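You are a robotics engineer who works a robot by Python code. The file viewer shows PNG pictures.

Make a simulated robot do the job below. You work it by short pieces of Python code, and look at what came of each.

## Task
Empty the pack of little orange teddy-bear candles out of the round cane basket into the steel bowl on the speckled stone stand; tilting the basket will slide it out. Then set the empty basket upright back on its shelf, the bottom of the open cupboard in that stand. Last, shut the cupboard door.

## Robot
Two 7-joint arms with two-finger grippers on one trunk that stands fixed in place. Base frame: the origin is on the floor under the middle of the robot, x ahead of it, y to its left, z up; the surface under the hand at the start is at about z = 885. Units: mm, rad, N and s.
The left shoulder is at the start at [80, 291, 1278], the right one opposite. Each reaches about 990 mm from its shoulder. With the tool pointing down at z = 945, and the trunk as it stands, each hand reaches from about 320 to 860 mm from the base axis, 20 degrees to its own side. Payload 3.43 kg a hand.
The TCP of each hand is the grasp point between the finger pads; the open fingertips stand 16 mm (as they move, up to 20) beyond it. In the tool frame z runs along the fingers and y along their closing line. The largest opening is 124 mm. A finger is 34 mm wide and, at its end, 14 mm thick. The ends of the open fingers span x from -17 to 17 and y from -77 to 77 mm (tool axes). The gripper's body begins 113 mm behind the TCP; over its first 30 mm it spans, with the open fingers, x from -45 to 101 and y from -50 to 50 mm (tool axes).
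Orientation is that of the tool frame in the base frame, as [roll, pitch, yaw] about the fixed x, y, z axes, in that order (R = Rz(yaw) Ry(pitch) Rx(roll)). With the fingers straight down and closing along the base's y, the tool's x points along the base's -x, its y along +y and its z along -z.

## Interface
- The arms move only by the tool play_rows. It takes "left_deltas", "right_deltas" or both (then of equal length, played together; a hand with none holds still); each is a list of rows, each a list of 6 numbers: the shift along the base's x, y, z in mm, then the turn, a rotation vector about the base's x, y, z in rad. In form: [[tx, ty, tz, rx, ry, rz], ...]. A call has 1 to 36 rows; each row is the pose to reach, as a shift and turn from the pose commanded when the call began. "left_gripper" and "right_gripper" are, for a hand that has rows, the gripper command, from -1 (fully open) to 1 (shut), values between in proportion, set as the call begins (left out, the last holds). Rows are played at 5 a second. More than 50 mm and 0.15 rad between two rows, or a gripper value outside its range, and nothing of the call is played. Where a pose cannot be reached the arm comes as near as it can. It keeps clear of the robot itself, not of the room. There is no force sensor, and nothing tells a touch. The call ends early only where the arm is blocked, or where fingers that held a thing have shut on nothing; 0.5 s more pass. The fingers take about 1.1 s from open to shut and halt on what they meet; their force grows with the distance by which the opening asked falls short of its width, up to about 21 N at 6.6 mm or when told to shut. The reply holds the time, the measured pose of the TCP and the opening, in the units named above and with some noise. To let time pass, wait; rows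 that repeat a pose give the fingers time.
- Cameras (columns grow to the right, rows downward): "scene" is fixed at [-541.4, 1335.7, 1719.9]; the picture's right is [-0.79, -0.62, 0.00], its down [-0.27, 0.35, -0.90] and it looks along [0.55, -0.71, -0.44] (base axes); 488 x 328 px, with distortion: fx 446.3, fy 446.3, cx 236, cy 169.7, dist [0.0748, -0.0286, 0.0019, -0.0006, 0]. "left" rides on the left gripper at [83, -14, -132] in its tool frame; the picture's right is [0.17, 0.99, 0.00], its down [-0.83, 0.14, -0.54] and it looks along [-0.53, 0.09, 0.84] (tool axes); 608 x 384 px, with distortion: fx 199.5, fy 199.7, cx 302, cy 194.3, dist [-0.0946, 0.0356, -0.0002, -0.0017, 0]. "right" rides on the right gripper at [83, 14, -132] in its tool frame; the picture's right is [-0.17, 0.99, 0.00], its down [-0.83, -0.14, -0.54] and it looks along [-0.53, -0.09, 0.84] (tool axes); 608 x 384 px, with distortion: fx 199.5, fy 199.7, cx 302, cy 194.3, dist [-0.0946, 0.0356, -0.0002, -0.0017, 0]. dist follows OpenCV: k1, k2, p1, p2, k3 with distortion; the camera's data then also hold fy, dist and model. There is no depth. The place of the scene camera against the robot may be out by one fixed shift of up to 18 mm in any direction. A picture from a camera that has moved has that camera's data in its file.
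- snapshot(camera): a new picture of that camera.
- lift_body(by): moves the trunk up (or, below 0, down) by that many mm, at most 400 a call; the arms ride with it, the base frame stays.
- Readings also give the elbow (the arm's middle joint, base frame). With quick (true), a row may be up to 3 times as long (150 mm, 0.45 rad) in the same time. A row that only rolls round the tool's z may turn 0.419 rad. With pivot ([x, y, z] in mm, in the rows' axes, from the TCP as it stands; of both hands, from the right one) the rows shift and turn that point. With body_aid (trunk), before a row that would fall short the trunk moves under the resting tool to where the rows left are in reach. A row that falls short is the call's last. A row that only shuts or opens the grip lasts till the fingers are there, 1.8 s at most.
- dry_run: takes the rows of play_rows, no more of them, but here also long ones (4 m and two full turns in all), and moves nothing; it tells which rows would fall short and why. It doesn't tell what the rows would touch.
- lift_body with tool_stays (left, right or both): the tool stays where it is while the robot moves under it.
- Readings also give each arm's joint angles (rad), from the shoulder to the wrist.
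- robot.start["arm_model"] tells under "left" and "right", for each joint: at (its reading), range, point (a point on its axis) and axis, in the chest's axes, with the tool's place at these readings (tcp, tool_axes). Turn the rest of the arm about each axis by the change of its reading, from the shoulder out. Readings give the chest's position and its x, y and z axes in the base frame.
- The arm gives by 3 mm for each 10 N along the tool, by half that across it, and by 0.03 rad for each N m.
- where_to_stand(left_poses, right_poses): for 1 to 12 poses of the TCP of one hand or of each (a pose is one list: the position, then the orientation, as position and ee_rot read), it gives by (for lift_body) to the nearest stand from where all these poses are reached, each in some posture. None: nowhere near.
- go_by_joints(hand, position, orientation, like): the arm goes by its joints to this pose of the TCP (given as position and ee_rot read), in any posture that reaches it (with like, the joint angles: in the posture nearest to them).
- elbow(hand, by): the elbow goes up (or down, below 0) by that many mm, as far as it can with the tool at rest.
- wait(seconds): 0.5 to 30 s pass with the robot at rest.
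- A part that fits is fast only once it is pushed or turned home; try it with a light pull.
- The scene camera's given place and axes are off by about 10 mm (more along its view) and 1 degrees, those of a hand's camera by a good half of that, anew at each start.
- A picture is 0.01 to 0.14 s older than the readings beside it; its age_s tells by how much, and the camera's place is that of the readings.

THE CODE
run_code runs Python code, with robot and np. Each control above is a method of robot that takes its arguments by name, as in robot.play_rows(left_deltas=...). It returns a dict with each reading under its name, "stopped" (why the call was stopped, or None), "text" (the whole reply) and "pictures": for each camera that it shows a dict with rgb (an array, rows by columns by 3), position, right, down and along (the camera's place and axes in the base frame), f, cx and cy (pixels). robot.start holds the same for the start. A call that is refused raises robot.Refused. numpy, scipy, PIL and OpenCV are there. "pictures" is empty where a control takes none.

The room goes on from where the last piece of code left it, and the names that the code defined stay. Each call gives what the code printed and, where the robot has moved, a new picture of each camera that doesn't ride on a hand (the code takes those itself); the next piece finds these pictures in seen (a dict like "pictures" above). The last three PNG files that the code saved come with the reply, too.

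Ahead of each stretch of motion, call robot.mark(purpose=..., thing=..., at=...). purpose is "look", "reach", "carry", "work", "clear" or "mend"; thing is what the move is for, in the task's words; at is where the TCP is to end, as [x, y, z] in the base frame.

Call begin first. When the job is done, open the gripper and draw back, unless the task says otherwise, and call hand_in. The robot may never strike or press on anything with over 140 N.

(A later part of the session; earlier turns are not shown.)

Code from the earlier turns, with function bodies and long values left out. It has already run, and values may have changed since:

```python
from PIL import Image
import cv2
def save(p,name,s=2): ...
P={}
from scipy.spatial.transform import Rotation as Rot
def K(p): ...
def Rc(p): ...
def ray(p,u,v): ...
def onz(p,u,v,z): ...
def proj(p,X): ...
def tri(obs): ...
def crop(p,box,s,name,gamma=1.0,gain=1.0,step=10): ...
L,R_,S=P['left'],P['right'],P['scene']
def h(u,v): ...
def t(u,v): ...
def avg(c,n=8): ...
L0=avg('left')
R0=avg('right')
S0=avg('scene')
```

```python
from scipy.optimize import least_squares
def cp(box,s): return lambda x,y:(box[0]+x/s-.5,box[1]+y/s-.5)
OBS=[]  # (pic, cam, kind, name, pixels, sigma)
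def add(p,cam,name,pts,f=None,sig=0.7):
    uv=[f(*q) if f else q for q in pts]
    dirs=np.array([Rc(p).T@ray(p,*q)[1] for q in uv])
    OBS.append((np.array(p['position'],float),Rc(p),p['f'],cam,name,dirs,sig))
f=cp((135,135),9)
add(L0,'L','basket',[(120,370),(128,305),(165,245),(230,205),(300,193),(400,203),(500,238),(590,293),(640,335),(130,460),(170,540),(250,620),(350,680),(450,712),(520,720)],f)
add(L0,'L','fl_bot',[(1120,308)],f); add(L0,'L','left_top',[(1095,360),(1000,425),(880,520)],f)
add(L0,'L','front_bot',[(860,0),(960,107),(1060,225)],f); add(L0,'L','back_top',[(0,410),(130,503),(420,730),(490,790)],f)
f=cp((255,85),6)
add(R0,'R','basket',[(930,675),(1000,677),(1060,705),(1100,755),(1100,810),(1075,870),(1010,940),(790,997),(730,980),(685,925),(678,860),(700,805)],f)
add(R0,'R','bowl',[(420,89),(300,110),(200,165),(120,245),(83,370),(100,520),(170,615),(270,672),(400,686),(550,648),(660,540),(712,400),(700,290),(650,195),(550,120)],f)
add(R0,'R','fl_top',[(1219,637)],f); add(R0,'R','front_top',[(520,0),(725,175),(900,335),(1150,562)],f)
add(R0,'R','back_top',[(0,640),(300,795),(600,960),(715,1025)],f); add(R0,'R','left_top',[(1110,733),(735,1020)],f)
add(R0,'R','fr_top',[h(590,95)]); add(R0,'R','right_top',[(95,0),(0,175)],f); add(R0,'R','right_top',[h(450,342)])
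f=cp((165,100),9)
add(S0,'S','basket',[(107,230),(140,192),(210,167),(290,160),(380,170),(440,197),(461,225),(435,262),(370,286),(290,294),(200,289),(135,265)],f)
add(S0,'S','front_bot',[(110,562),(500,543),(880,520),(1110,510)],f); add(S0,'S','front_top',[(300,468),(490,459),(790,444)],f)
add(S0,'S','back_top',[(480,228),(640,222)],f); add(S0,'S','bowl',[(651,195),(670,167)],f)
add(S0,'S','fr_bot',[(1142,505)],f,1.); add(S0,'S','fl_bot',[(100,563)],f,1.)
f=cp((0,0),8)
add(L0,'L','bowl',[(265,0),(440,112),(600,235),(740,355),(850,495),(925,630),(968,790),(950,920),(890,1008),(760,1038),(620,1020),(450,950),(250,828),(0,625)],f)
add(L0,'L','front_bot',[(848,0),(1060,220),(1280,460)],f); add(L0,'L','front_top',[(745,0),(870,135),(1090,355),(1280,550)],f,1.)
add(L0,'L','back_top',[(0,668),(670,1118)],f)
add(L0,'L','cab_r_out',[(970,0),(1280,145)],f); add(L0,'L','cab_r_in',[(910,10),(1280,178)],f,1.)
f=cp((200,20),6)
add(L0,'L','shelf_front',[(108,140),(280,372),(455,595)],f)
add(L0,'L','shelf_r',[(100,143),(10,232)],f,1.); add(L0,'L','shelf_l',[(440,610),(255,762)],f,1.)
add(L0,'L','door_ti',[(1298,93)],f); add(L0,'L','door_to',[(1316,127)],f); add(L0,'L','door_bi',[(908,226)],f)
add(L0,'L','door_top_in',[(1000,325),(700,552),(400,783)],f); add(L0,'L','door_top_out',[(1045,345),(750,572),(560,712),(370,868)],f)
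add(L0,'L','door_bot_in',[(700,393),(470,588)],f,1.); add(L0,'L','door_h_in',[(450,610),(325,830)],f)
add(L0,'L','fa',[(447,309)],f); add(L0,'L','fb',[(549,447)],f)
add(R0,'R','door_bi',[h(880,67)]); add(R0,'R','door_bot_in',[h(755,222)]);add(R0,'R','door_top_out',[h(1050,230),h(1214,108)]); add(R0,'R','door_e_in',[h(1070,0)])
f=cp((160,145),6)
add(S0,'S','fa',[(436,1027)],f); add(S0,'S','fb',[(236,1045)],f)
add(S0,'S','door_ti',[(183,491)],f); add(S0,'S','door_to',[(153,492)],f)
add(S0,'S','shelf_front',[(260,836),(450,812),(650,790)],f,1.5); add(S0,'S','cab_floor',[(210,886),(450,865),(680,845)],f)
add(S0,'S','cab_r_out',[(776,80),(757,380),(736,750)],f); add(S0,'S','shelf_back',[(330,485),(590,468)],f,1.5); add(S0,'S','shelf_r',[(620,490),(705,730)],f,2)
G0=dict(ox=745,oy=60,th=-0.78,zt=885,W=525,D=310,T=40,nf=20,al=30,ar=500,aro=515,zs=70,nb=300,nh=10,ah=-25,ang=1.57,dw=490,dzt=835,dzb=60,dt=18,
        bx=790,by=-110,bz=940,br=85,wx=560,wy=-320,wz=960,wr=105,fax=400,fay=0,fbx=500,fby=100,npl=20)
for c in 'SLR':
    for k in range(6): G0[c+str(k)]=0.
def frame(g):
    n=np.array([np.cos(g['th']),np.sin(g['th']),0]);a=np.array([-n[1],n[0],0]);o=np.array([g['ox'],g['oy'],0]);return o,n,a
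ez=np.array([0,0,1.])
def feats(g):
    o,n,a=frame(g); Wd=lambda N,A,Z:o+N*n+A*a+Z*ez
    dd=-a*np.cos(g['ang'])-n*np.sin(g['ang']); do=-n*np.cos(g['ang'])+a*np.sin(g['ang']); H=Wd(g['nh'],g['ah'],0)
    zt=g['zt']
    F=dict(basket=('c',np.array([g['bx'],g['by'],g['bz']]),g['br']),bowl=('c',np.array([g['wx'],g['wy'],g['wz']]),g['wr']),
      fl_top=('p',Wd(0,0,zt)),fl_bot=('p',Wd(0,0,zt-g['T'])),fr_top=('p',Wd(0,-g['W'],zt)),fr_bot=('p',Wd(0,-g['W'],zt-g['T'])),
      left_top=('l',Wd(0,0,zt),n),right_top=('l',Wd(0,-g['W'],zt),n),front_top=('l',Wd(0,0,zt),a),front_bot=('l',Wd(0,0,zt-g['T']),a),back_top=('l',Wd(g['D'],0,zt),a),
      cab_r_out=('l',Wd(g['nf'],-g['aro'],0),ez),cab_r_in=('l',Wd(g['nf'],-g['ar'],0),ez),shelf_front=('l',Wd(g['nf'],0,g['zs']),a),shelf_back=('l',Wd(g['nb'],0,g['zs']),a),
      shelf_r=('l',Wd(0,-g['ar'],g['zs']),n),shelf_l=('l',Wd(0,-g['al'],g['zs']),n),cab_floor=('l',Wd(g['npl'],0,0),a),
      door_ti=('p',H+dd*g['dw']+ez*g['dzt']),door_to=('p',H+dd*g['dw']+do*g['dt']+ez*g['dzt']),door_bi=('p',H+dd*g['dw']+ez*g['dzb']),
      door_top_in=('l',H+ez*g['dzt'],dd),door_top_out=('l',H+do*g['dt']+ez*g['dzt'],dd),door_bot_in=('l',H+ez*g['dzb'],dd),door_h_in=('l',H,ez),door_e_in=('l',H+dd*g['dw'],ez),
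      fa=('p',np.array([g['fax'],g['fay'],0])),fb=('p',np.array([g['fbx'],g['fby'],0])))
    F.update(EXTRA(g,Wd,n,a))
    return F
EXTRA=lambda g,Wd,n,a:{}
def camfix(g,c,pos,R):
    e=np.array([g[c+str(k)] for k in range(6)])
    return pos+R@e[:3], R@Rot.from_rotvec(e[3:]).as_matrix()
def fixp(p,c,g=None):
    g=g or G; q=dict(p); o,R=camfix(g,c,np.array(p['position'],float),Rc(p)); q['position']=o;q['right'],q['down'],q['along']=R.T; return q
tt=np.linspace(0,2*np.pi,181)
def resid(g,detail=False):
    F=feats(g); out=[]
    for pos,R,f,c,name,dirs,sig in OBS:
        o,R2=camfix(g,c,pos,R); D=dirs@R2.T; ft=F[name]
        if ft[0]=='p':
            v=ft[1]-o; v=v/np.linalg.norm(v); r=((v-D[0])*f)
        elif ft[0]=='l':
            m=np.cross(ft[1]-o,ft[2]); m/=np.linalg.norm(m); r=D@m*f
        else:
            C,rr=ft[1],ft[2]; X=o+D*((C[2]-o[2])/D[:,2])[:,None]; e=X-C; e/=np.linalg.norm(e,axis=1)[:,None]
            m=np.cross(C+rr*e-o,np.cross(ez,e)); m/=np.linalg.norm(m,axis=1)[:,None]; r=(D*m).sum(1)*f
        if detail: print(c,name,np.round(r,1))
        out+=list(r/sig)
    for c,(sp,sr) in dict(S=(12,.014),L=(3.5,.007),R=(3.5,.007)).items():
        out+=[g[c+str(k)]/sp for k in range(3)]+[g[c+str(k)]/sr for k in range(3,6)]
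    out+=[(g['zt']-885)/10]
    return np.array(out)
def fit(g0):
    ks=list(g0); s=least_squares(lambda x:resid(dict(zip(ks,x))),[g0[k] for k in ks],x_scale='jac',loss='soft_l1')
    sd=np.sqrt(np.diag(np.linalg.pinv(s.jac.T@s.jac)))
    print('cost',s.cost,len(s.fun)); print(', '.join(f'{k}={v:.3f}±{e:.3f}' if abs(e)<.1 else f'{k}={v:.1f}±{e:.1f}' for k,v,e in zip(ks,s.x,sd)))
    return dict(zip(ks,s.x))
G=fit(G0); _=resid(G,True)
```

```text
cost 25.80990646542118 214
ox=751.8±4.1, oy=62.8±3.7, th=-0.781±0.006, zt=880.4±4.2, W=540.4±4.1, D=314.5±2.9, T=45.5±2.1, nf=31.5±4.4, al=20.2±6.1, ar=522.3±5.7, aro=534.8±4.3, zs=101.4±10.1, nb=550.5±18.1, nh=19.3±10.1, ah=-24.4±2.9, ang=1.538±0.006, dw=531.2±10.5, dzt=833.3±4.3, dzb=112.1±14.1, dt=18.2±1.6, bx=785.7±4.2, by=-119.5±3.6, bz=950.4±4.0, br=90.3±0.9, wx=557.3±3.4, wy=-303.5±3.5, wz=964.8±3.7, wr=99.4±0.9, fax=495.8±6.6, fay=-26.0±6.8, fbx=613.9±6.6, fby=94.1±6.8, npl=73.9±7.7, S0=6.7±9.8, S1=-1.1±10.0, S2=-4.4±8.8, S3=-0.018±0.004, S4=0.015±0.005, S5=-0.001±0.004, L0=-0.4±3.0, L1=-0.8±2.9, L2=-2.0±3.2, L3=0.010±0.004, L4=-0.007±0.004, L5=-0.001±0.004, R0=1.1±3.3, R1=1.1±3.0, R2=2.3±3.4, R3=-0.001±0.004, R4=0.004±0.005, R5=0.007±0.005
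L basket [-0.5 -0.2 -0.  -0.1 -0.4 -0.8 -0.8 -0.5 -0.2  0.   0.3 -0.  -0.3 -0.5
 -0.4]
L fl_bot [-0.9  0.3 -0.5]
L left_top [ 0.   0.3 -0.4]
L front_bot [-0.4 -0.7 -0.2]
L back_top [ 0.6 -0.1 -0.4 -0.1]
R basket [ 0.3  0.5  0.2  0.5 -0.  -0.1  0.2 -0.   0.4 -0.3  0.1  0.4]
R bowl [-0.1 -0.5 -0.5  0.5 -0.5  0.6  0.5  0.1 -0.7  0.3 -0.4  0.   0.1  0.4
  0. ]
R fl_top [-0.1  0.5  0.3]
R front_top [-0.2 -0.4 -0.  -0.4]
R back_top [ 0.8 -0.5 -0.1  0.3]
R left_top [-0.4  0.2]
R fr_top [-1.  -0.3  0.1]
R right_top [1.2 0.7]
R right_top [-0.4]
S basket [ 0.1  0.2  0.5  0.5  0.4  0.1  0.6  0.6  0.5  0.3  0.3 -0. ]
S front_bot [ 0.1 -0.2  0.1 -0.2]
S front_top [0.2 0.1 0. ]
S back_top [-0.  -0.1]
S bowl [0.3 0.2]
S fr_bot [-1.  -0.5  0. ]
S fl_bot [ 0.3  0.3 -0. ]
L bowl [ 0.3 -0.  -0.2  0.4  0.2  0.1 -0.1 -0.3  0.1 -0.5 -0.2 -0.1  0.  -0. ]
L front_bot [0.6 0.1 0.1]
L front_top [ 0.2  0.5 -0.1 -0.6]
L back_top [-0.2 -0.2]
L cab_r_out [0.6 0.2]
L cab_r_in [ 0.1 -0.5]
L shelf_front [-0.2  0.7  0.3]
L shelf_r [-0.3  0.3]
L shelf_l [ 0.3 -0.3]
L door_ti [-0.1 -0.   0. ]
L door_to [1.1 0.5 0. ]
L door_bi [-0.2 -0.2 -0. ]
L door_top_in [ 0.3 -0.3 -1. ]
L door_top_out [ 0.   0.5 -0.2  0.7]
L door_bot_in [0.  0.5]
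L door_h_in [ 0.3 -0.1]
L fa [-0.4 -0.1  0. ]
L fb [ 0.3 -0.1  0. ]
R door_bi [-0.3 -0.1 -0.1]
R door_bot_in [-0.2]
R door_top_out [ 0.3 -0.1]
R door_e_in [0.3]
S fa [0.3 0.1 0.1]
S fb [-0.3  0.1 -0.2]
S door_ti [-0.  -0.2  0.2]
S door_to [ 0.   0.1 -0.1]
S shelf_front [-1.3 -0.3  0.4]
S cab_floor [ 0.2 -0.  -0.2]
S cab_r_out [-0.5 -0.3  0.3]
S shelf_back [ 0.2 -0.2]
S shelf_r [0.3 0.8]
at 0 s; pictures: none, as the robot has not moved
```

```python
o_,n_,a_=frame(G)
def W(N,A,Z): return o_+N*n_+A*a_+Z*ez
def toS(X): X=np.array(X)-o_; return np.stack([X@n_,X@a_,X@ez],-1)
def onplane(p,u,v,P0,m):
    o,d=ray(p,u,v); return o+d*((np.array(P0)-o)@m)/(d@m)
Sf,Lf,Rf=fixp(S0,'S'),fixp(L0,'L'),fixp(R0,'R')
print('basket',toS([G['bx'],G['by'],G['bz']]),'bowl',toS([G['wx'],G['wy'],G['wz']]))
for nm,uv in dict(knee=(853,877),hip=(1110,738),shin=(880,975)).items(): print(nm,onplane(Sf,*t(*uv),[0,110,0],np.array([0,1,0])))
print('chest low front',onplane(Sf,*t(975,615),[0,130,0],np.array([0,1,0])))
# pack corners
f=cp((135,135),9); f2=cp((255,85),6)
print('pack back right', tri([(Lf,*f(233,380)),(Rf,*f2(708,825))]))
for z in (915,925):
  for q in [(233,380),(525,630),(400,225),(280,342),(568,592)]: print(z,toS(onz(Lf,*f(*q),z)))
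  for q in [(708,825),(1015,808),(930,738)]: print(z,'R',toS(onz(Rf,*f2(*q),z)))
# rack side
f=cp((200,20),6)
X,e=tri([(Lf,*f(750,572)),(Rf,*h(1050,230))]);print(toS(X),e)
for uv in [(530,708),(508,330),(483,50)]:
    for A in (10,25,40): print(uv,toS(onplane(Sf,*t(*uv),W(0,A,0),a_)))
for uv in [(652,232),(740,440),(830,570),(955,765)]:
    for A in (10,25,40): print('L',uv,toS(onplane(Lf,*h(*uv),W(0,A,0),a_)))
```

```text
basket [ 152.5 -105.6  950.4] bowl [ 120.  -397.   964.8]
knee [127.3 110.  460.3]
hip [-177.4  110.   830. ]
shin [ 75.5 110.  317. ]
chest low front [-14.4 130.  934.5]
pack back right (array([ 776.4, -189.4,  926.8]), [np.float64(0.1816196317013761), np.float64(0.18161963170123152)])
915 [ 206.4 -162.7  915. ]
915 [206.8 -48.  915. ]
915 [ 119.4 -161.8  915. ]
915 [ 182.5 -161.2  915. ]
915 [182.2 -49.1 915. ]
915 R [ 200.4 -151.1  915. ]
915 R [112.3 -38.3 915. ]
915 R [ 110. -105.  915.]
925 [ 196.6 -161.9  925. ]
925 [197.  -49.6 925. ]
925 [ 111.5 -161.   925. ]
925 [ 173.2 -160.5  925. ]
925 [172.9 -50.7 925. ]
925 R [ 196.1 -159.9  925. ]
925 R [110.1 -50.  925. ]
925 R [ 107.9 -115.   925. ]
[-235.3   -5.1  819.4] [np.float64(9.881695019717595), np.float64(9.881695019717545)]
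(530, 708) [-353.2   10.   685.7]
(530, 708) [588.   25.   19.6]
(530, 708) [1529.1   40.  -646.5]
(508, 330) [-154.7   10.  1137. ]
(508, 330) [913.9  25.  760.8]
(508, 330) [1982.5   40.   384.6]
(483, 50) [-517.4   10.  1532.1]
(483, 50) [ 318.4   25.  1409.6]
(483, 50) [1154.2   40.  1287.2]
L (652, 232) [-243.5   10.   740.2]
L (652, 232) [-242.1   25.   668.8]
L (652, 232) [-240.7   40.   597.5]
L (740, 440) [-237.2   10.  1240.8]
L (740, 440) [-235.1   25.  1224.5]
L (740, 440) [-232.9   40.  1208.1]
L (830, 570) [-247.7   10.  1314.9]
L (830, 570) [-246.7   25.  1306.7]
L (830, 570) [-245.8   40.  1298.6]
L (955, 765) [-252.1   10.  1362.6]
L (955, 765) [-251.7   25.  1359.6]
L (955, 765) [-251.2   40.  1356.7]
at 0 s; pictures: none, as the robot has not moved
```

```python
def rimR(az,tilt,flip):
    # az: base azimuth of outward radial at grasp point; tool z points down and inward
    r=np.array([np.cos(az),np.sin(az),0]); z=-np.cos(tilt)*ez-np.sin(tilt)*r
    y=(np.cos(tilt)*r-np.sin(tilt)*ez)*flip; x=np.cross(y,z); return np.array([x,y,z]).T
def pose(p,R): return [float(v) for v in p]+[float(v) for v in Rot.from_matrix(R).as_euler('xyz')]
import time
t0=time.time()
for hand in ['left','right']:
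  for N,A in [(160,-300),(220,-300)]:
    for az in [90,135,180,225]:
      for flip in (1,-1):
        azr=np.radians(az); p=W(N,A,155)+82*np.array([np.cos(azr),np.sin(azr),0])
        r=robot.where_to_stand(**{hand+'_poses':[pose(p,rimR(azr,np.radians(25),flip))]})
        print(hand,N,A,az,flip,r['text'][:200].replace('\n',' | '))
print(time.time()-t0, r.keys())
```

```text
left 160 -300 90 1 by: None
left 160 -300 90 -1 by: None
left 160 -300 135 1 by: None
left 160 -300 135 -1 by: None
left 160 -300 180 1 by: None
left 160 -300 180 -1 by: None
left 160 -300 225 1 by: None
left 160 -300 225 -1 by: None
left 220 -300 90 1 by: None
left 220 -300 90 -1 by: None
left 220 -300 135 1 by: None
left 220 -300 135 -1 by: None
left 220 -300 180 1 by: None
left 220 -300 180 -1 by: None
left 220 -300 225 1 by: None
left 220 -300 225 -1 by: None
right 160 -300 90 1 by: None
right 160 -300 90 -1 by: None
right 160 -300 135 1 by: -400.0
right 160 -300 135 -1 by: -400.0
right 160 -300 180 1 by: -400.0
right 160 -300 180 -1 by: -400.0
right 160 -300 225 1 by: -400.0
right 160 -300 225 -1 by: -400.0
right 220 -300 90 1 by: None
right 220 -300 90 -1 by: None
right 220 -300 135 1 by: -400.0
right 220 -300 135 -1 by: -400.0
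right 220 -300 180 1 by: -400.0
right 220 -300 180 -1 by: -400.0
right 220 -300 225 1 by: -400.0
right 220 -300 225 -1 by: -400.0
6.802968263626099 dict_keys(['stopped', 'text', 'by', 'pictures'])
at 0 s; pictures: scene
```

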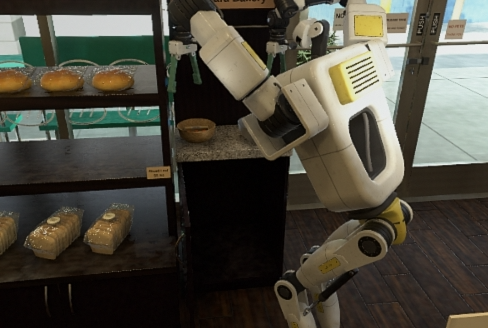

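```python
AM=robot.start['arm_model']
def rotm(ax,th):
    x,y,z=ax;Kx=np.array([[0,-z,y],[z,0,-x],[-y,x,0]]);return np.eye(3)+np.sin(th)*Kx+(1-np.cos(th))*Kx@Kx
AMn={}
for hd,m in AM.items():
    U,_,Vt=np.linalg.svd(np.array(m['tool_axes']).T)
    AMn[hd]=dict(at=np.array(m['at']),pt=np.array(m['point']),ax=np.array([np.array(a)/np.linalg.norm(a) for a in m['axis']]),tcp=np.array(m['tcp']),R=U@Vt,rng=np.array(m['range']))
def chest(r): 
    U,_,Vt=np.linalg.svd(np.array(r['chest axes']).T); return np.array(r['chest position']),U@Vt
CH0=chest(robot.start)
def fk(hd,q,ch):
    m=AMn[hd]; R=ch[1].copy(); T=ch[0].copy(); pts=[];axs=[];Ts=[]
    for i in range(7):
        pts.append(R@m['pt'][i]+T); axs.append(R@m['ax'][i])
        Ri=rotm(m['ax'][i],q[i]-m['at'][i]); T=T+R@(m['pt'][i]-Ri@m['pt'][i]); R=R@Ri
    return R@m['tcp']+T,R@m['R'],np.array(pts),np.array(axs)
for hd in ['left','right']:
    p,R,pts,axs=fk(hd,robot.start[hd+'_joint angles'],CH0); print(hd,p,Rot.from_matrix(R).as_euler('xyz'));print(pts)
from PIL import ImageDraw
def overlay(p,box,s,name,lines,gamma=.6,step=10):
    im=crop(p,box,s,name,gamma,step=step); d=ImageDraw.Draw(im)
    for X,col in lines:
        uv=proj(p,X); xy=[((u+.5-box[0])*s,(v+.5-box[1])*s) for u,v in uv if np.isfinite(u) and abs(u)<3000 and abs(v)<3000]
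        if len(xy)>1: d.line(xy,fill=col)
        elif xy: d.ellipse([xy[0][0]-3,xy[0][1]-3,xy[0][0]+3,xy[0][1]+3],outline=col)
    im.save(name)
def circ(c,r,R=np.eye(3)): return np.array(c)+r*np.stack([np.cos(tt),np.sin(tt),0*tt],1)@R.T
ls=[]
for hd in ['left','right']:
    p,R,pts,axs=fk(hd,robot.start[hd+'_joint angles'],CH0); ls.append((np.vstack([pts,p]),'red'))
    ls+=[(q,'cyan') for q in pts]
overlay(Sf,(140,0,440,200),4,'a.png',ls,step=20)
prof=[(950,90),(930,85),(910,78),(895,68),(881,52)]
ls=[(circ([G['bx'],G['by'],z],r),'red') for z,r in prof]
overlay(Sf,(170,110,225,150),20,'b.png',ls,step=5)
overlay(Lf,(140,140,230,225),12,'c.png',ls)
```

```text
left [ 567.8  168.5 1257.5] [3.1 0.  3.1]
[[  81.1  215.6 1279.1]
 [  81.1  290.6 1279.1]
 [ 155.4  318.7 1362.9]
 [ 344.4  356.7 1553.7]
 [ 516.   139.6 1556.7]
 [ 567.7  168.4 1502.5]
 [ 567.8  168.5 1447.5]]
right [ 491.7 -330.9 1189.2] [3.1 0.  3.1]
[[  81.1 -216.5 1279.1]
 [  81.1 -291.4 1279.1]
 [ 126.9 -362.3 1357.8]
 [ 260.2 -509.5 1542.6]
 [ 445.3 -308.9 1496.1]
 [ 491.5 -331.  1434.3]
 [ 491.6 -331.  1379.2]]
at 0 s; pictures: a.png, b.png, c.png
```

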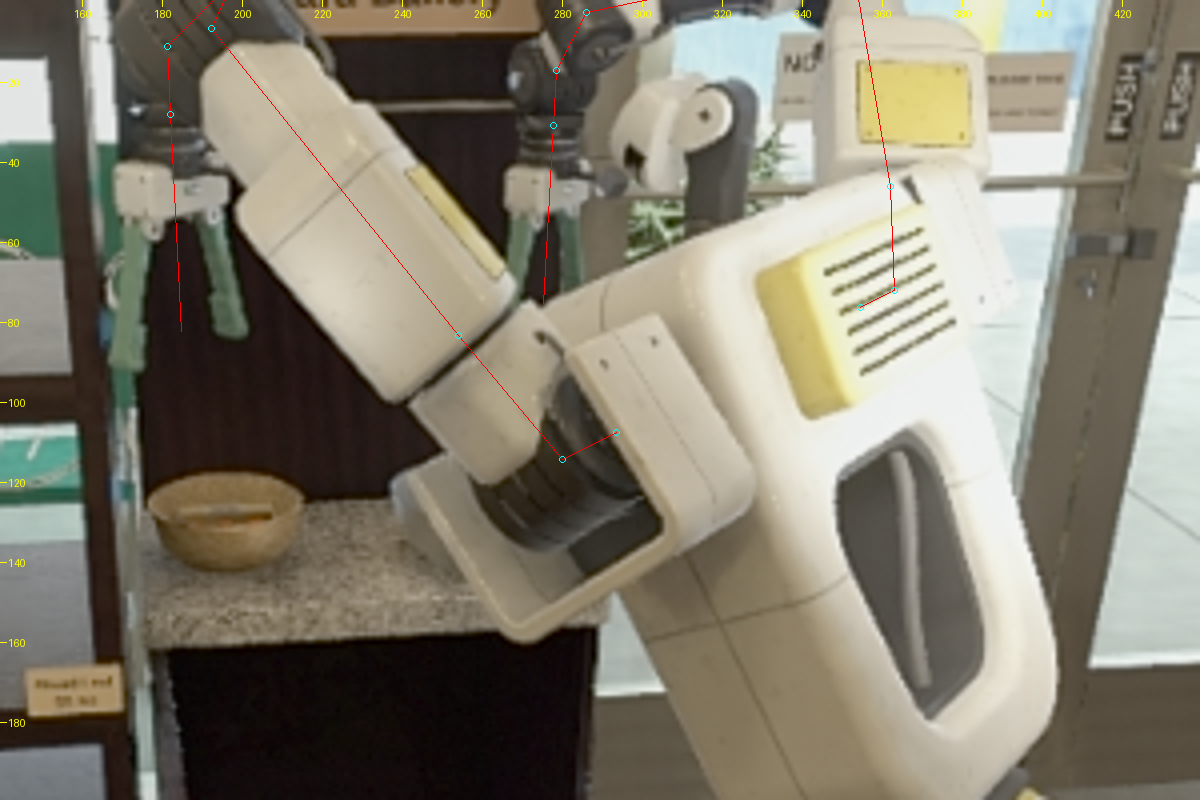

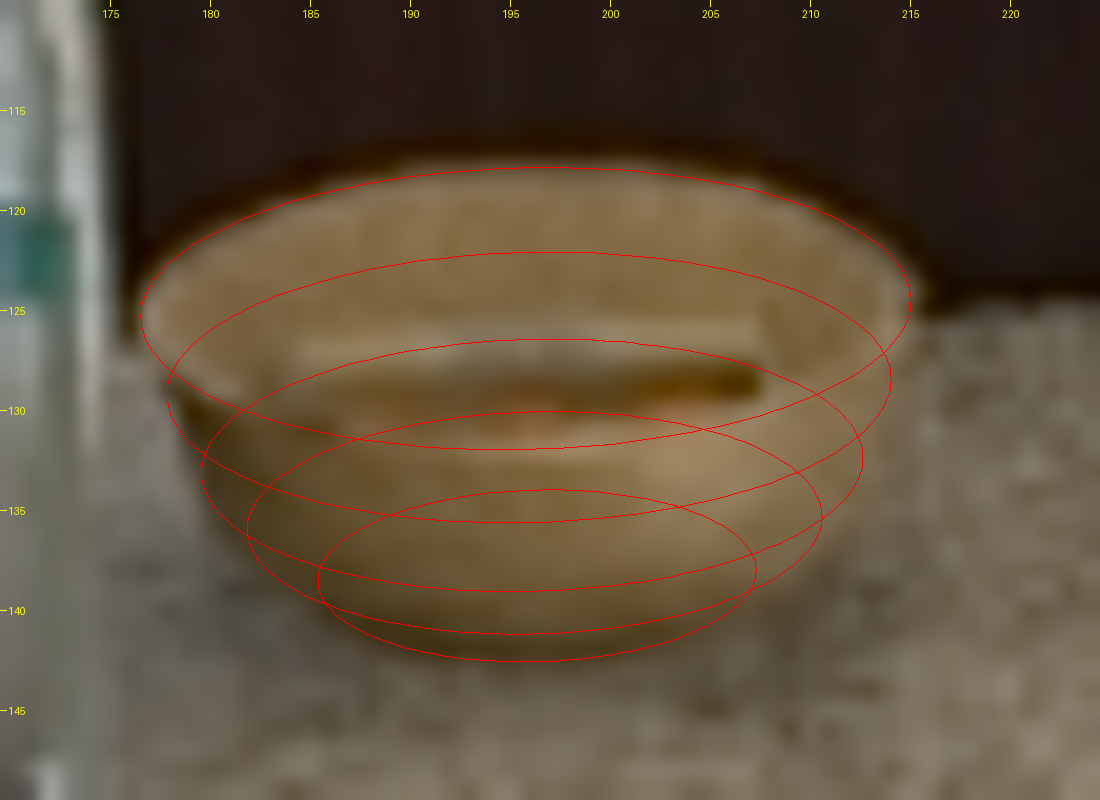

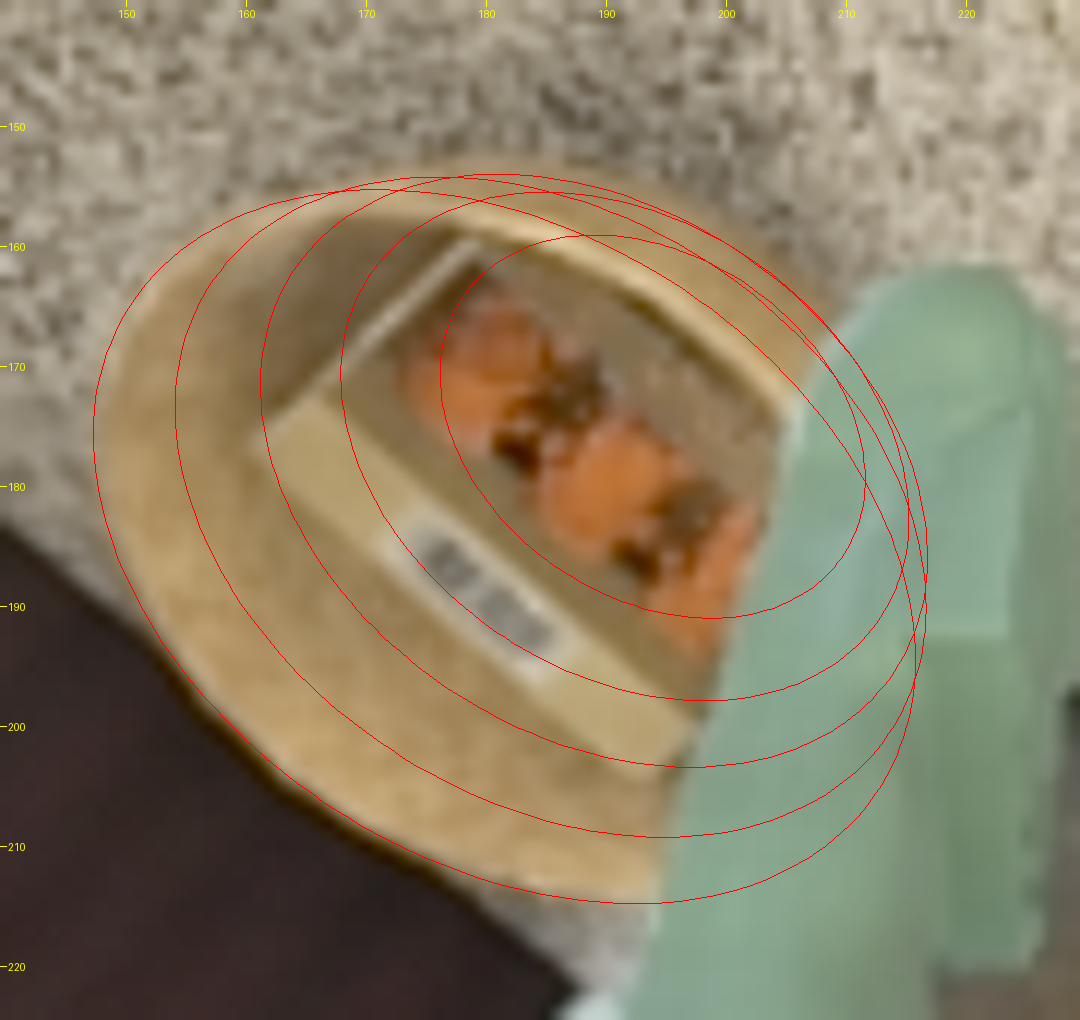

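```python
def Rz_to(z,xh=np.array([-1.,0,0])):
    z=z/np.linalg.norm(z); y=np.cross(z,xh); y/=np.linalg.norm(y); return np.array([np.cross(y,z),y,z]).T
pts=[]
c0=np.array([150,-291,860.])
for ang in [5,25,45,60]:
    d=np.array([np.sin(np.radians(ang)),0,-np.cos(np.radians(ang))]); R=Rz_to(np.array([1.,0,0]),np.array([0,0,1.]))
    lo,hi=500,950;by=None
    for i in range(7):
        m=(lo+hi)/2; r=robot.where_to_stand(right_poses=[pose(c0+d*m+R[:,2]*245,R)])
        if r['by'] is None: hi=m
        else: lo=m;by=r['by']
    print(ang,lo,c0+d*lo,by)
for z in [700,600,500,400,300,250,200,170,140,110]:
    azr=np.radians(135); p=W(180,-300,z)+82*np.array([np.cos(azr),np.sin(azr),0])
    print(z,[robot.where_to_stand(right_poses=[pose(p,rimR(azr,np.radians(15),fl))])['by'] for fl in (1,-1)])
print(rimR(azr,.26,1))
q=np.array(robot.start['right_joint angles'])
for q4 in [0.035,.2,.4,.6,1,1.5,2,2.5]:
    q[3]=q4; p,R,pp,_=fk('right',q,CH0); print(q4,np.linalg.norm(pp[5]-pp[1]))
```

```text
solution.py:74: UserWarning: Gimbal lock detected. Setting third angle to zero since it is not possible to uniquely determine all angles.
5 689.84375 [ 210.1 -291.   172.8] -400.0
25 700.390625 [ 446.  -291.   225.2] -400.0
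45 710.9375 [ 652.7 -291.   357.3] -400.0
60 717.96875 [ 771.8 -291.   501. ] -400.0
700 [-100.0, -100.0]
600 [-100.0, -100.0]
500 [-200.0, -200.0]
400 [-300.0, -300.0]
300 [-400.0, -400.0]
250 [-400.0, -400.0]
200 [-400.0, -400.0]
170 [-400.0, -400.0]
140 [-400.0, -400.0]
110 [-400.0, -400.0]
[[-0.7 -0.7  0.2]
 [-0.7  0.7 -0.2]
 [ 0.  -0.3 -1. ]]
0.035 690.316466280672
0.2 692.3333444449963
0.4 688.6346473157862
0.6 678.2441096990027
1 637.9108516235999
1.5 553.4026538654712
2 436.86131272422574
2.5 298.2712946517153
at 0 s; pictures: scene
```

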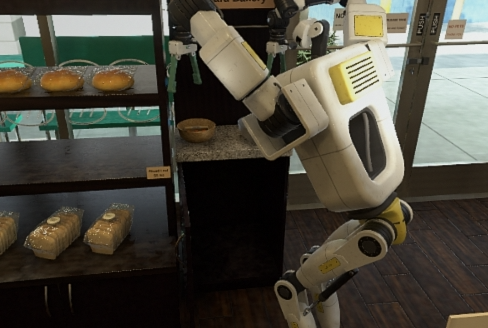

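```python
import warnings; warnings.filterwarnings('ignore')
def cur(r,hd): return np.array(r[hd+'_position']),Rot.from_euler('xyz',r[hd+'_ee_rot']).as_matrix()
CMD={hd:cur(robot.start,hd) for hd in ['left','right']}
def rows(hd,poses):
    p0,R0_=CMD[hd]
    return [[float(v) for v in (p-p0)]+[float(v) for v in Rot.from_matrix(R@R0_.T).as_rotvec()] for p,R in poses]
azr=np.radians(135.2); rad=np.array([np.cos(azr),np.sin(azr),0]); BC=np.array([G['bx'],G['by'],G['bz']])
Rg=rimR(azr,np.radians(15),1); pg=BC+82*rad-20*ez
r=robot.dry_run(right_deltas=rows('right',[(pg-100*Rg[:,2],Rg),(pg,Rg)]))
print({k:v for k,v in r.items() if k!='pictures'})
```

```text
{'stopped': None, 'text': 'right hand would fall short: row 1, 2 (row 1: joint 2, 5 at its end (1 is at the shoulder); short by 310.0 mm and 0.663 rad; another posture of the arm reaches the last pose; with body_aid the robot looks for a place from which the rows are in reach)', 'right hand would fall short': 'row 1, 2 (row 1: joint 2, 5 at its end (1 is at the shoulder); short by 310.0 mm and 0.663 rad; another posture of the arm reaches the last pose; with body_aid the robot looks for a place from which the rows are in reach)'}
at 0 s; pictures: scene
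```

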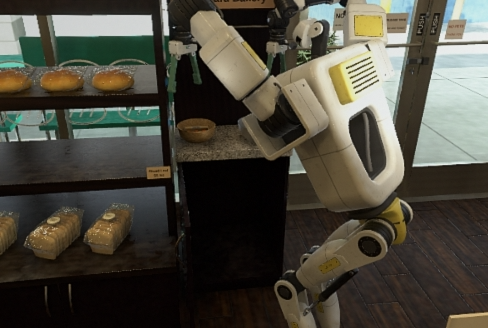

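```python
def logR(R): return cv2.Rodrigues(R)[0][:,0]
def ik(hd,p,R,q0,ch,it=60,marg=0.0):
    m=AMn[hd]; q=np.array(q0,float); lo=m['rng'][:,0]+marg; hi=m['rng'][:,1]-marg
    for k in range(it):
        pp,RR,pts,axs=fk(hd,q,ch); e=np.r_[(p-pp)/300,logR(R@RR.T)]
        if np.linalg.norm(e)<1e-3: return q,True
        J=np.vstack([np.cross(axs,pp-pts).T/300,axs.T]); free=np.ones(7,bool)
        for _ in range(3):
            Jf=J*free; dq=Jf.T@np.linalg.solve(Jf@Jf.T+1e-3*np.eye(6),e)
            bad=((q<=lo+1e-6)&(dq<0))|((q>=hi-1e-6)&(dq>0))
            if not bad.any(): break
            free&=~bad
        s=np.abs(dq).max(); dq*=min(1,.4/max(s,1e-9)); q=np.clip(q+dq,lo,hi)
    return q,False
def swivel(pts):
    u=pts[5]-pts[1]; u/=np.linalg.norm(u); e=pts[3]-pts[1]; e-=u*(e@u); dn=-ez+u*u[2]; dn/=np.linalg.norm(dn); out=np.cross(dn,u)
    return np.degrees(np.arctan2(e@out,e@dn))
rng=np.random.default_rng(0)
def allik(hd,p,R,ch,n=60):
    m=AMn[hd]; S_=[]
    for i in range(n):
        q,ok=ik(hd,p,R,rng.uniform(m['rng'][:,0],m['rng'][:,1]),ch)
        if ok and all(np.abs(q-s).max()>.25 for s in S_): S_.append(q)
    return sorted(S_,key=lambda q:swivel(fk(hd,q,ch)[2]))
def show(hd,q,ch):
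    pts=fk(hd,q,ch)[2]; return f"q={np.array2string(np.array(q),precision=2)} sw={swivel(pts):.0f} elbS={toS(pts[3]).round(0)} wrS={toS(pts[5]).round(0)}"
def chs(x,z,pitch):
    R=rotm([0,1,0],pitch); return np.array([x,0,z])-R@np.array([20,0,0]),R
CHL=chs(185,870,0.9)
def graspR(az,tilt,lean,flip=1):
    return rimR(np.radians(az),np.radians(tilt),flip)@rotm([0,1,0],-flip*np.radians(lean))
for lean in (0,20):
    Rg=graspR(135.2,15,lean); print('grasp lean',lean,toS(o_+Rg[:,2]*100))
    for q in allik('right',pg,Rg,CH0): print('  ',show('right',q,CH0))
    for az in (135,):
        Rp=graspR(az,15,lean); pp=W(170,-230,150)+82*np.array([np.cos(np.radians(az)),np.sin(np.radians(az)),0]); print('place',az)
        for q in allik('right',pp,Rp,CHL): print('  ',show('right',q,CHL))
```

```text
grasp lean 0 [ 25.9  -0.  -96.6]
   q=[ 1.6  -0.38 -0.68  0.55  1.4  -1.76 -1.53] sw=-10 elbS=[-111. -381. 1143.] wrS=[   7. -106. 1167.]
   q=[ 1.46 -0.28 -0.19  0.91 -0.87 -1.89  0.37] sw=14 elbS=[ -79. -420. 1093.] wrS=[   7. -106. 1167.]
   q=[ 1.39 -0.22 -0.45  1.06 -0.1  -1.87 -0.23] sw=14 elbS=[ -77. -437. 1068.] wrS=[   7. -105. 1167.]
   q=[ 1.41 -0.21 -0.57  1.05  0.25 -1.87 -0.49] sw=15 elbS=[ -73. -437. 1071.] wrS=[   7. -106. 1167.]
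   q=[ 1.62 -0.28 -0.13  0.61 -1.35 -1.82  0.85] sw=31 elbS=[ -60. -402. 1146.] wrS=[   7. -106. 1167.]
   q=[ 2.11 -0.25 -1.97  0.57 -1.39  0.1   1.63] sw=150 elbS=[ -55. -378. 1281.] wrS=[   7. -106. 1167.]
   q=[ 2.19 -0.26 -2.23  0.71 -1.24  0.34  1.8 ] sw=157 elbS=[ -55. -379. 1304.] wrS=[   7. -106. 1167.]
   q=[ 2.3  -0.3  -2.51  0.86 -0.99  0.55  2.04] sw=166 elbS=[ -65. -378. 1335.] wrS=[   7. -106. 1167.]
place 135
   q=[ 1.18 -0.39 -0.01  0.94  0.91 -0.81 -1.51] sw=-41 elbS=[-166. -456.  537.] wrS=[  25. -229.  387.]
   q=[ 1.14 -0.17 -0.42  1.    0.71 -1.11 -1.01] sw=-10 elbS=[-123. -511.  511.] wrS=[  25. -229.  387.]
   q=[ 1.16 -0.05 -0.58  1.06  0.47 -1.21 -0.66] sw=4 elbS=[ -93. -537.  506.] wrS=[  25. -229.  387.]
   q=[ 1.23  0.09 -0.73  1.1  -0.09 -1.26 -0.01] sw=25 elbS=[ -38. -556.  514.] wrS=[  25. -229.  387.]
   q=[ 1.32  0.15 -0.84  1.06 -0.43 -1.22  0.39] sw=38 elbS=[  -5. -549.  528.] wrS=[  25. -229.  387.]
   q=[ 1.45  0.18 -1.03  1.01 -0.7  -1.11  0.78] sw=54 elbS=[  27. -529.  551.] wrS=[  25. -229.  387.]
   q=[ 1.62  0.18 -1.34  0.95 -0.88 -0.91  1.17] sw=76 elbS=[  56. -496.  585.] wrS=[  25. -229.  387.]
   q=[ 1.75  0.15 -1.65  0.93 -0.93 -0.7   1.44] sw=95 elbS=[  70. -465.  615.] wrS=[  24. -230.  387.]
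grasp lean 20 [ 24.3  34.2 -90.8]
   q=[ 1.2  -0.21 -0.16  1.37 -0.8  -1.7   0.18] sw=4 elbS=[-100. -475. 1012.] wrS=[  11. -189. 1153.]
   q=[ 1.25 -0.24 -0.08  1.29 -1.16 -1.71  0.49] sw=5 elbS=[ -94. -462. 1029.] wrS=[  11. -189. 1153.]
   q=[ 1.33 -0.2  -0.65  1.2   1.43 -1.71 -1.57] sw=5 elbS=[ -88. -450. 1045.] wrS=[  11. -189. 1153.]
   q=[ 1.16 -0.16 -0.39  1.44  0.07 -1.69 -0.47] sw=6 elbS=[ -98. -492.  999.] wrS=[  11. -189. 1153.]
   q=[ 1.18 -0.15 -0.48  1.43  0.39 -1.69 -0.71] sw=7 elbS=[ -94. -490. 1002.] wrS=[  11. -189. 1153.]
   q=[ 1.24 -0.16 -0.59  1.35  0.93 -1.7  -1.13] sw=8 elbS=[ -88. -475. 1018.] wrS=[  11. -189. 1153.]
   q=[ 1.93  0.18 -1.47  1.25 -1.29 -0.48  1.7 ] sw=97 elbS=[  70. -483. 1227.] wrS=[  11. -189. 1153.]
   q=[ 2.09  0.17 -1.77  1.3  -1.13 -0.29  1.84] sw=113 elbS=[  70. -477. 1278.] wrS=[  11. -189. 1153.]
   q=[ 2.26  0.1  -2.1   1.35 -0.91 -0.09  2.02] sw=131 elbS=[  52. -463. 1336.] wrS=[  11. -189. 1153.]
place 135
   q=[ 0.92 -0.36  0.14  1.29  0.3  -0.82 -1.31] sw=-36 elbS=[-217. -529.  509.] wrS=[  28. -313.  372.]
   q=[ 0.91 -0.21 -0.07  1.3   0.23 -0.87 -1.01] sw=-20 elbS=[-186. -569.  494.] wrS=[  28. -313.  372.]
   q=[ 1.07  0.24 -0.69  1.3  -0.11 -0.9  -0.01] sw=28 elbS=[ -41. -638.  501.] wrS=[  28. -313.  372.]
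   q=[ 1.27  0.38 -1.05  1.29 -0.25 -0.85  0.47] sw=52 elbS=[  34. -630.  533.] wrS=[  28. -313.  372.]
   q=[ 1.44  0.43 -1.33  1.29 -0.32 -0.8   0.78] sw=68 elbS=[  75. -608.  562.] wrS=[  28. -313.  372.]
   q=[ 1.68  0.42 -1.74  1.29 -0.35 -0.72  1.17] sw=90 elbS=[ 115. -563.  606.] wrS=[  28. -313.  372.]
   q=[ 1.9   0.32 -2.15  1.29 -0.34 -0.63  1.55] sw=113 elbS=[ 130. -503.  652.] wrS=[  28. -313.  372.]
   q=[ 2.05  0.15 -2.52  1.29 -0.28 -0.55  1.91] sw=135 elbS=[ 117. -440.  691.] wrS=[  28. -313.  372.]
at 0 s; pictures: none, as the robot has not moved
```

```python
# environment boxes in stand frame (N,A,z)
BOX=dict(slab=([0,-541,835],[315,0,881]),tower=([314,-541,881],[600,0,2000]),rwall=([30,-537,0],[570,-517,835]),lwall=([30,-24,0],[570,-4,835]),shelf=([30,-537,0],[570,-4,101]),
  rack=([-250,3,0],[600,1200,2000]),racklow=([-450,3,0],[600,1200,700]),door=([-515,-45,100],[20,-5,834]))
def boxd(Xs,b):
    lo,hi=np.array(b[0]),np.array(b[1]); d=np.maximum(lo-Xs,Xs-hi); return np.linalg.norm(np.maximum(d,0),axis=1)+np.minimum(d.max(1),0)
def spheres(hd,q,ch,w=60):
    p,R,pts,axs=fk(hd,q,ch); S_=[]
    S_.append(('sh',pts[1],130))
    for s in np.linspace(0,1,6): S_.append(('upper',pts[2]+(pts[3]-pts[2])*s,80))
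    for s in np.linspace(0,1,6): S_.append(('fore',pts[3]+(pts[4]-pts[3])*s,70-15*s))
    S_+=[('wrist',pts[5],52),('wrist',pts[6],45)]
    for x,y,z,r in [(0,-25,-135,45),(0,25,-135,45),(75,0,-135,35)]: S_.append(('body',p+R@[x,y,z],r))
    for z in (-90,-60,-30,0):
        for s in (-1,1): S_.append(('finger',p+R@[0,s*(w/2+7 if z>-40 else 35),z],18))
    return S_
def clear(hd,q,ch,w=60,boxes=None):
    S_=spheres(hd,q,ch,w); X=toS(np.array([s[1] for s in S_])); r=np.array([s[2] for s in S_]); out=[]
    for k,b in (boxes or BOX).items():
        d=boxd(X,b)-r; i=d.argmin(); out.append((round(d[i]),k,S_[i][0]))
    return sorted(out)[:2]
q0=np.array(robot.start['right_joint angles'])
Rg=graspR(135.2,15,20)
for back,ex in [(130,np.zeros(3)),(200,np.zeros(3)),(200,-a_*100)]:
    pt=pg-back*Rg[:,2]+ex; print('target',pt,toS(pt))
    for q1 in allik('right',pt,Rg,CH0,50):
        if abs(q1[5])>1.3: continue
        path=np.array([fk('right',q0+(q1-q0)*s,CH0)[0] for s in np.linspace(0,1,21)])
        u=(path[-1]-path[0]);Ln=np.linalg.norm(u);u/=Ln; d=path-path[0]; dev=np.linalg.norm(d-np.outer(np.clip(d@u,0,Ln),u),axis=1).max()
        print('  ',show('right',q1,CH0),'dev',round(dev),'minz',path[:,2].min().round(),min(clear('right',q0+(q1-q0)*s,CH0,124)[0] for s in np.linspace(0,1,21)))
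    print(path[::2])
```

```text
target [ 673.7  -71.  1048.4] [  38.8 -150.  1048.4]
   q=[ 2.2   0.25 -1.54  1.56 -1.45 -0.27  2.03] sw=105 elbS=[  88. -505. 1328.] wrS=[ -21. -234. 1271.] dev 256 minz 970.0 (29, 'tower', 'fore')
   q=[ 2.38  0.23 -1.83  1.61 -1.22 -0.11  2.12] sw=120 elbS=[  75. -508. 1388.] wrS=[ -21. -234. 1271.] dev 235 minz 988.0 (34, 'tower', 'wrist')
   q=[ 2.66  0.1  -2.27  1.67 -0.8   0.1   2.31] sw=145 elbS=[  18. -499. 1476.] wrS=[ -21. -234. 1271.] dev 203 minz 1011.0 (43, 'tower', 'wrist')
[[ 491.7 -330.9 1189.2]
 [ 496.4 -442.7 1205. ]
 [ 488.1 -512.2 1176.7]
 [ 495.6 -520.9 1118.5]
 [ 526.7 -465.7 1060.3]
 [ 566.4 -361.  1026. ]
 [ 592.3 -234.5 1017.6]
 [ 596.  -120.3 1018.6]
 [ 593.5  -47.8 1014.1]
 [ 614.2  -32.6 1012. ]
 [ 673.7  -71.  1048.4]]
target [ 644.8  -76.  1111.9] [  21.8 -173.9 1111.9]
   q=[ 2.38  0.28 -1.6   1.68 -1.45 -0.11  2.15] sw=111 elbS=[  82. -523. 1394.] wrS=[ -38. -258. 1334.] dev 227 minz 1030.0 (41, 'tower', 'wrist')
   q=[ 2.69  0.21 -2.05  1.75 -1.03  0.11  2.28] sw=136 elbS=[  36. -534. 1489.] wrS=[ -38. -258. 1334.] dev 197 minz 1061.0 (46, 'tower', 'wrist')
[[ 491.7 -330.9 1189.2]
 [ 493.6 -439.8 1211.5]
 [ 482.7 -509.  1192.3]
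 [ 486.6 -522.9 1144.2]
 [ 514.5 -478.8 1094.4]
 [ 553.9 -388.2 1065.6]
 [ 584.2 -274.  1062.2]
 [ 594.5 -164.7 1070.9]
 [ 593.9  -86.6 1076.9]
 [ 605.3  -56.3 1082.2]
 [ 644.7  -76.  1112. ]]
target [ 574.3 -147.  1111.9] [  21.8 -273.9 1111.9]
   q=[ 2.45  0.49 -1.62  2.06 -1.46 -0.07  2.32] sw=111 elbS=[ 116. -600. 1408.] wrS=[ -38. -358. 1334.] dev 206 minz 1056.0 (94, 'tower', 'body')
   q=[ 2.84  0.38 -2.14  2.1  -0.97  0.05  2.4 ] sw=137 elbS=[  54. -613. 1520.] wrS=[ -38. -358. 1334.] dev 181 minz 1086.0 (92, 'tower', 'wrist')
[[ 491.7 -330.9 1189.2]
 [ 486.4 -435.9 1210.1]
 [ 470.3 -498.2 1192.7]
 [ 469.6 -506.  1150.4]
 [ 491.  -460.1 1109. ]
 [ 521.4 -373.9 1088. ]
 [ 541.3 -270.3 1088. ]
 [ 542.6 -176.2 1095.1]
 [ 535.7 -115.9 1095.5]
 [ 542.  -105.1 1092.8]
 [ 574.3 -147.  1111.9]]
at 0 s; pictures: none, as the robot has not moved
```

```python
WC=np.array([G['wx'],G['wy'],G['wz']]); WR=G['wr']
def hv(az): return np.array([np.cos(np.radians(az)),np.sin(np.radians(az)),0])
Rzd=lambda d:rotm([0,0,1],np.radians(d))
PROF=[(0,90.5),(-10,88.5),(-20,86),(-30,83),(-40,80),(-48,76),(-55,70),(-62,63),(-70,53),(-70,35),(-70,15)]
BP=np.vstack([circ([0,0,z],r)[::3] for z,r in PROF])
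def tool_of(c,Rb): return c+Rb@(pg-BC),Rb@Rg
def bowlclear(c,Rb):
    X=c+BP@Rb.T-WC; r=np.hypot(X[:,0],X[:,1]); z=X[:,2]
    d=np.hypot(r-WR,z); inner=np.abs(np.hypot(r,z-15)-100.5)
    return np.where(z>0,d,inner).min()
def pourpose(yaw,paz,tilt,back=58,cl=12,zmin=8):
    d=hv(paz); Rb=rotm(np.cross(ez,d),np.radians(tilt))@Rzd(yaw); lipv=Rb@Rzd(-yaw)@d*90
    for hgt in np.arange(110,zmin-1,-2.):
        c=WC-back*d+hgt*ez-lipv
        if bowlclear(c,Rb)<cl: break
    return c,Rb,hgt
def interp(ps,step=20,astep=.08):
    out=[]
    for (p0,R0_),(p1,R1) in zip(ps[:-1],ps[1:]):
        w=logR(R1@R0_.T); n=int(max(1,np.ceil(np.linalg.norm(p1-p0)/step),np.ceil(np.linalg.norm(w)/astep)))
        out+=[(p0+(p1-p0)*s,Rot.from_rotvec(w*s).as_matrix()@R0_) for s in np.arange(1,n+1)/n]
    return out
def sim(hd,q,ps,ch,verbose=True,w=10,boxes=None):
    p,R,_,_=fk(hd,q,ch); prev=(p,R)
    for k,P_ in enumerate(ps):
        okall=True;cl=[]
        for p,R in interp([prev,P_]):
            q,ok=ik(hd,p,R,q,ch); okall&=ok; cl.append(clear(hd,q,ch,w,boxes)[0])
        prev=P_
        if verbose: print('  ',k,okall,show(hd,q,ch),min(cl))
    return q
qA=np.array([2.84,0.38,-2.14,2.1,-0.97,0.05,2.4])
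qg=sim('right',qA,[(pg-90*Rg[:,2],Rg),(pg,Rg),tool_of(BC+60*ez,np.eye(3))],CH0)
for yaw,paz in [(-60,-105),(-45,-90),(-30,-75),(-20,-110),(0,-90)]:
    print('yaw',yaw,'paz',paz,[pourpose(yaw,paz,tl)[2] for tl in (0,30,60,90,110)])
    q=sim('right',qg,[tool_of(*pourpose(yaw,paz,tl)[:2]) for tl in (20,60,90,110)],CH0)
```

```text
0 True q=[ 2.53  0.11 -2.22  1.59 -0.85  0.03  2.23] sw=141 elbS=[  35. -486. 1433.] wrS=[ -11. -220. 1235.] (110, 'slab', 'finger')
   1 True q=[ 2.36  0.03 -2.29  1.38 -0.76  0.    2.15] sw=142 elbS=[  32. -451. 1367.] wrS=[  11. -189. 1153.] (28, 'slab', 'finger')
   2 True q=[ 2.46  0.05 -2.25  1.42 -0.82  0.07  2.15] sw=142 elbS=[  29. -464. 1407.] wrS=[  11. -189. 1213.] (48, 'slab', 'finger')
yaw -60 paz -105 [np.float64(80.0), np.float64(48.0), np.float64(22.0), np.float64(8.0), np.float64(8.0)]
   0 False q=[ 2.29  0.26 -1.61  1.53 -1.47 -0.04  3.  ] sw=110 elbS=[  86. -512. 1361.] wrS=[  -3. -237. 1296.] (94, 'slab', 'finger')
   1 False q=[ 1.54  0.7  -0.56  2.11 -1.47 -0.3   3.  ] sw=61 elbS=[ 136. -696. 1149.] wrS=[  62. -441. 1279.] (105, 'tower', 'upper')
   2 False q=[ 0.85  0.85  0.03  2.2  -1.02  0.    2.74] sw=52 elbS=[  60. -846. 1052.] wrS=[ 118. -564. 1204.] (145, 'tower', 'wrist')
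   3 True q=[ 0.52  0.72  0.29  2.08 -0.84  0.33  2.57] sw=46 elbS=[ -18. -884.  996.] wrS=[ 152. -622. 1121.] (129, 'tower', 'wrist')
yaw -45 paz -90 [np.float64(80.0), np.float64(48.0), np.float64(22.0), np.float64(8.0), np.float64(8.0)]
   0 False q=[ 2.27  0.36 -1.54  1.86 -1.47 -0.08  3.  ] sw=105 elbS=[ 107. -543. 1352.] wrS=[ -45. -296. 1294.] (95, 'slab', 'finger')
   1 False q=[ 1.7   0.87 -0.81  2.17 -1.25 -0.03  2.91] sw=73 elbS=[ 151. -743. 1203.] wrS=[  61. -458. 1288.] (106, 'tower', 'upper')
   2 True q=[ 1.13  1.22 -0.55  2.07 -0.6   0.41  2.72] sw=78 elbS=[ 102. -898. 1175.] wrS=[ 162. -559. 1204.] (101, 'tower', 'wrist')
   3 True q=[ 0.78  1.24 -0.44  1.92 -0.18  0.74  2.77] sw=82 elbS=[  73. -933. 1156.] wrS=[ 209. -606. 1121.] (72, 'tower', 'wrist')
yaw -30 paz -75 [np.float64(80.0), np.float64(48.0), np.float64(22.0), np.float64(8.0), np.float64(8.0)]
   0 False q=[ 2.26  0.44 -1.48  2.15 -1.47 -0.08  3.  ] sw=103 elbS=[ 121. -570. 1349.] wrS=[ -80. -359. 1292.] (94, 'slab', 'finger')
   1 False q=[ 1.89  1.01 -1.1   2.16 -1.04  0.25  2.72] sw=84 elbS=[ 154. -785. 1253.] wrS=[  79. -471. 1288.] (107, 'tower', 'upper')
   2 True q=[ 1.55  1.25 -1.03  1.92 -0.57  0.74  2.61] sw=86 elbS=[ 121. -879. 1219.] wrS=[ 202. -543. 1204.] (60, 'tower', 'wrist')
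   3 True q=[ 1.27  1.23 -0.94  1.71 -0.2   1.07  2.77] sw=87 elbS=[ 108. -891. 1183.] wrS=[ 260. -576. 1121.] (12, 'tower', 'wrist')
yaw -20 paz -110 [np.float64(80.0), np.float64(48.0), np.float64(22.0), np.float64(8.0), np.float64(8.0)]
   0 True q=[ 2.63  0.36 -2.09  2.18 -0.91 -0.32  2.91] sw=131 elbS=[  80. -576. 1462.] wrS=[ -71. -363. 1258.] (96, 'slab', 'finger')
   1 True q=[ 2.29  1.09 -2.06  2.43 -0.11 -0.55  2.16] sw=104 elbS=[ 147. -816. 1307.] wrS=[  -3. -511. 1201.] (142, 'tower', 'upper')
   2 True q=[ 1.86  1.32 -2.13  2.36  0.67 -0.05  1.76] sw=105 elbS=[ 113. -901. 1236.] wrS=[  36. -595. 1103.] (141, 'slab', 'body')
   3 True q=[ 1.6   1.24 -2.16  2.19  1.14  0.29  1.87] sw=112 elbS=[ 113. -886. 1195.] wrS=[  49. -624. 1026.] (109, 'slab', 'body')
yaw 0 paz -90 [np.float64(80.0), np.float64(48.0), np.float64(22.0), np.float64(8.0), np.float64(8.0)]
   0 True q=[ 2.67  0.54 -2.13  2.39 -0.74 -0.31  2.55] sw=127 elbS=[ 105. -640. 1459.] wrS=[ -72. -431. 1258.] (93, 'slab', 'finger')
   1 True q=[ 2.39  1.25 -2.15  2.39 -0.14 -0.04  1.96] sw=104 elbS=[ 127. -876. 1308.] wrS=[  43. -546. 1201.] (155, 'tower', 'upper')
   2 True q=[ 2.08  1.39 -2.25  2.19  0.47  0.45  1.95] sw=108 elbS=[ 103. -925. 1260.] wrS=[ 108. -612. 1103.] (140, 'slab', 'body')
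   3 True q=[ 1.78  1.27 -2.24  1.98  1.07  0.65  2.24] sw=115 elbS=[ 116. -892. 1221.] wrS=[ 131. -635. 1026.] (109, 'slab', 'body')
at 0 s; pictures: none, as the robot has not moved
```

```python
pt=pg-200*Rg[:,2]-a_*100
qA,ok=ik('right',pt,Rg,[2.72,0.42,-1.98,2.1,-1.12,0.0,2.37],CH0); print(ok,show('right',qA,CH0))
robot.mark(purpose='reach',thing='round cane basket',at=[float(v) for v in pg])
ps=pose(pt,Rg)
r=robot.go_by_joints(hand='right',position=ps[:3],orientation=ps[3:],like=[float(v) for v in qA])
print(r['text']); last=r
CMD['right']=(pt,Rg)
R1=avg('right'); S1=avg('scene',4); L1=avg('left',4)
ls=[(circ(BC,90),'red'),(circ(WC,WR),'red'),(pg,'cyan')]
overlay(fixp(R1,'R'),(0,0,608,384),2,'a.png',ls,step=20)
crop(L1,(0,0,608,384),2,'b.png',.6,step=20)
```

```text
True q=[ 2.72  0.44 -1.98  2.09 -1.13  0.02  2.37] sw=128 elbS=[  79. -613. 1488.] wrS=[ -38. -358. 1334.]
Traceback (most recent call last):
  File "code14", line 6, in <module>
    r=robot.go_by_joints(hand='right',position=ps[:3],orientation=ps[3:],like=[float(v) for v in qA])
Refused: it found no way there; nothing moved
at 0 s; pictures: scene
```

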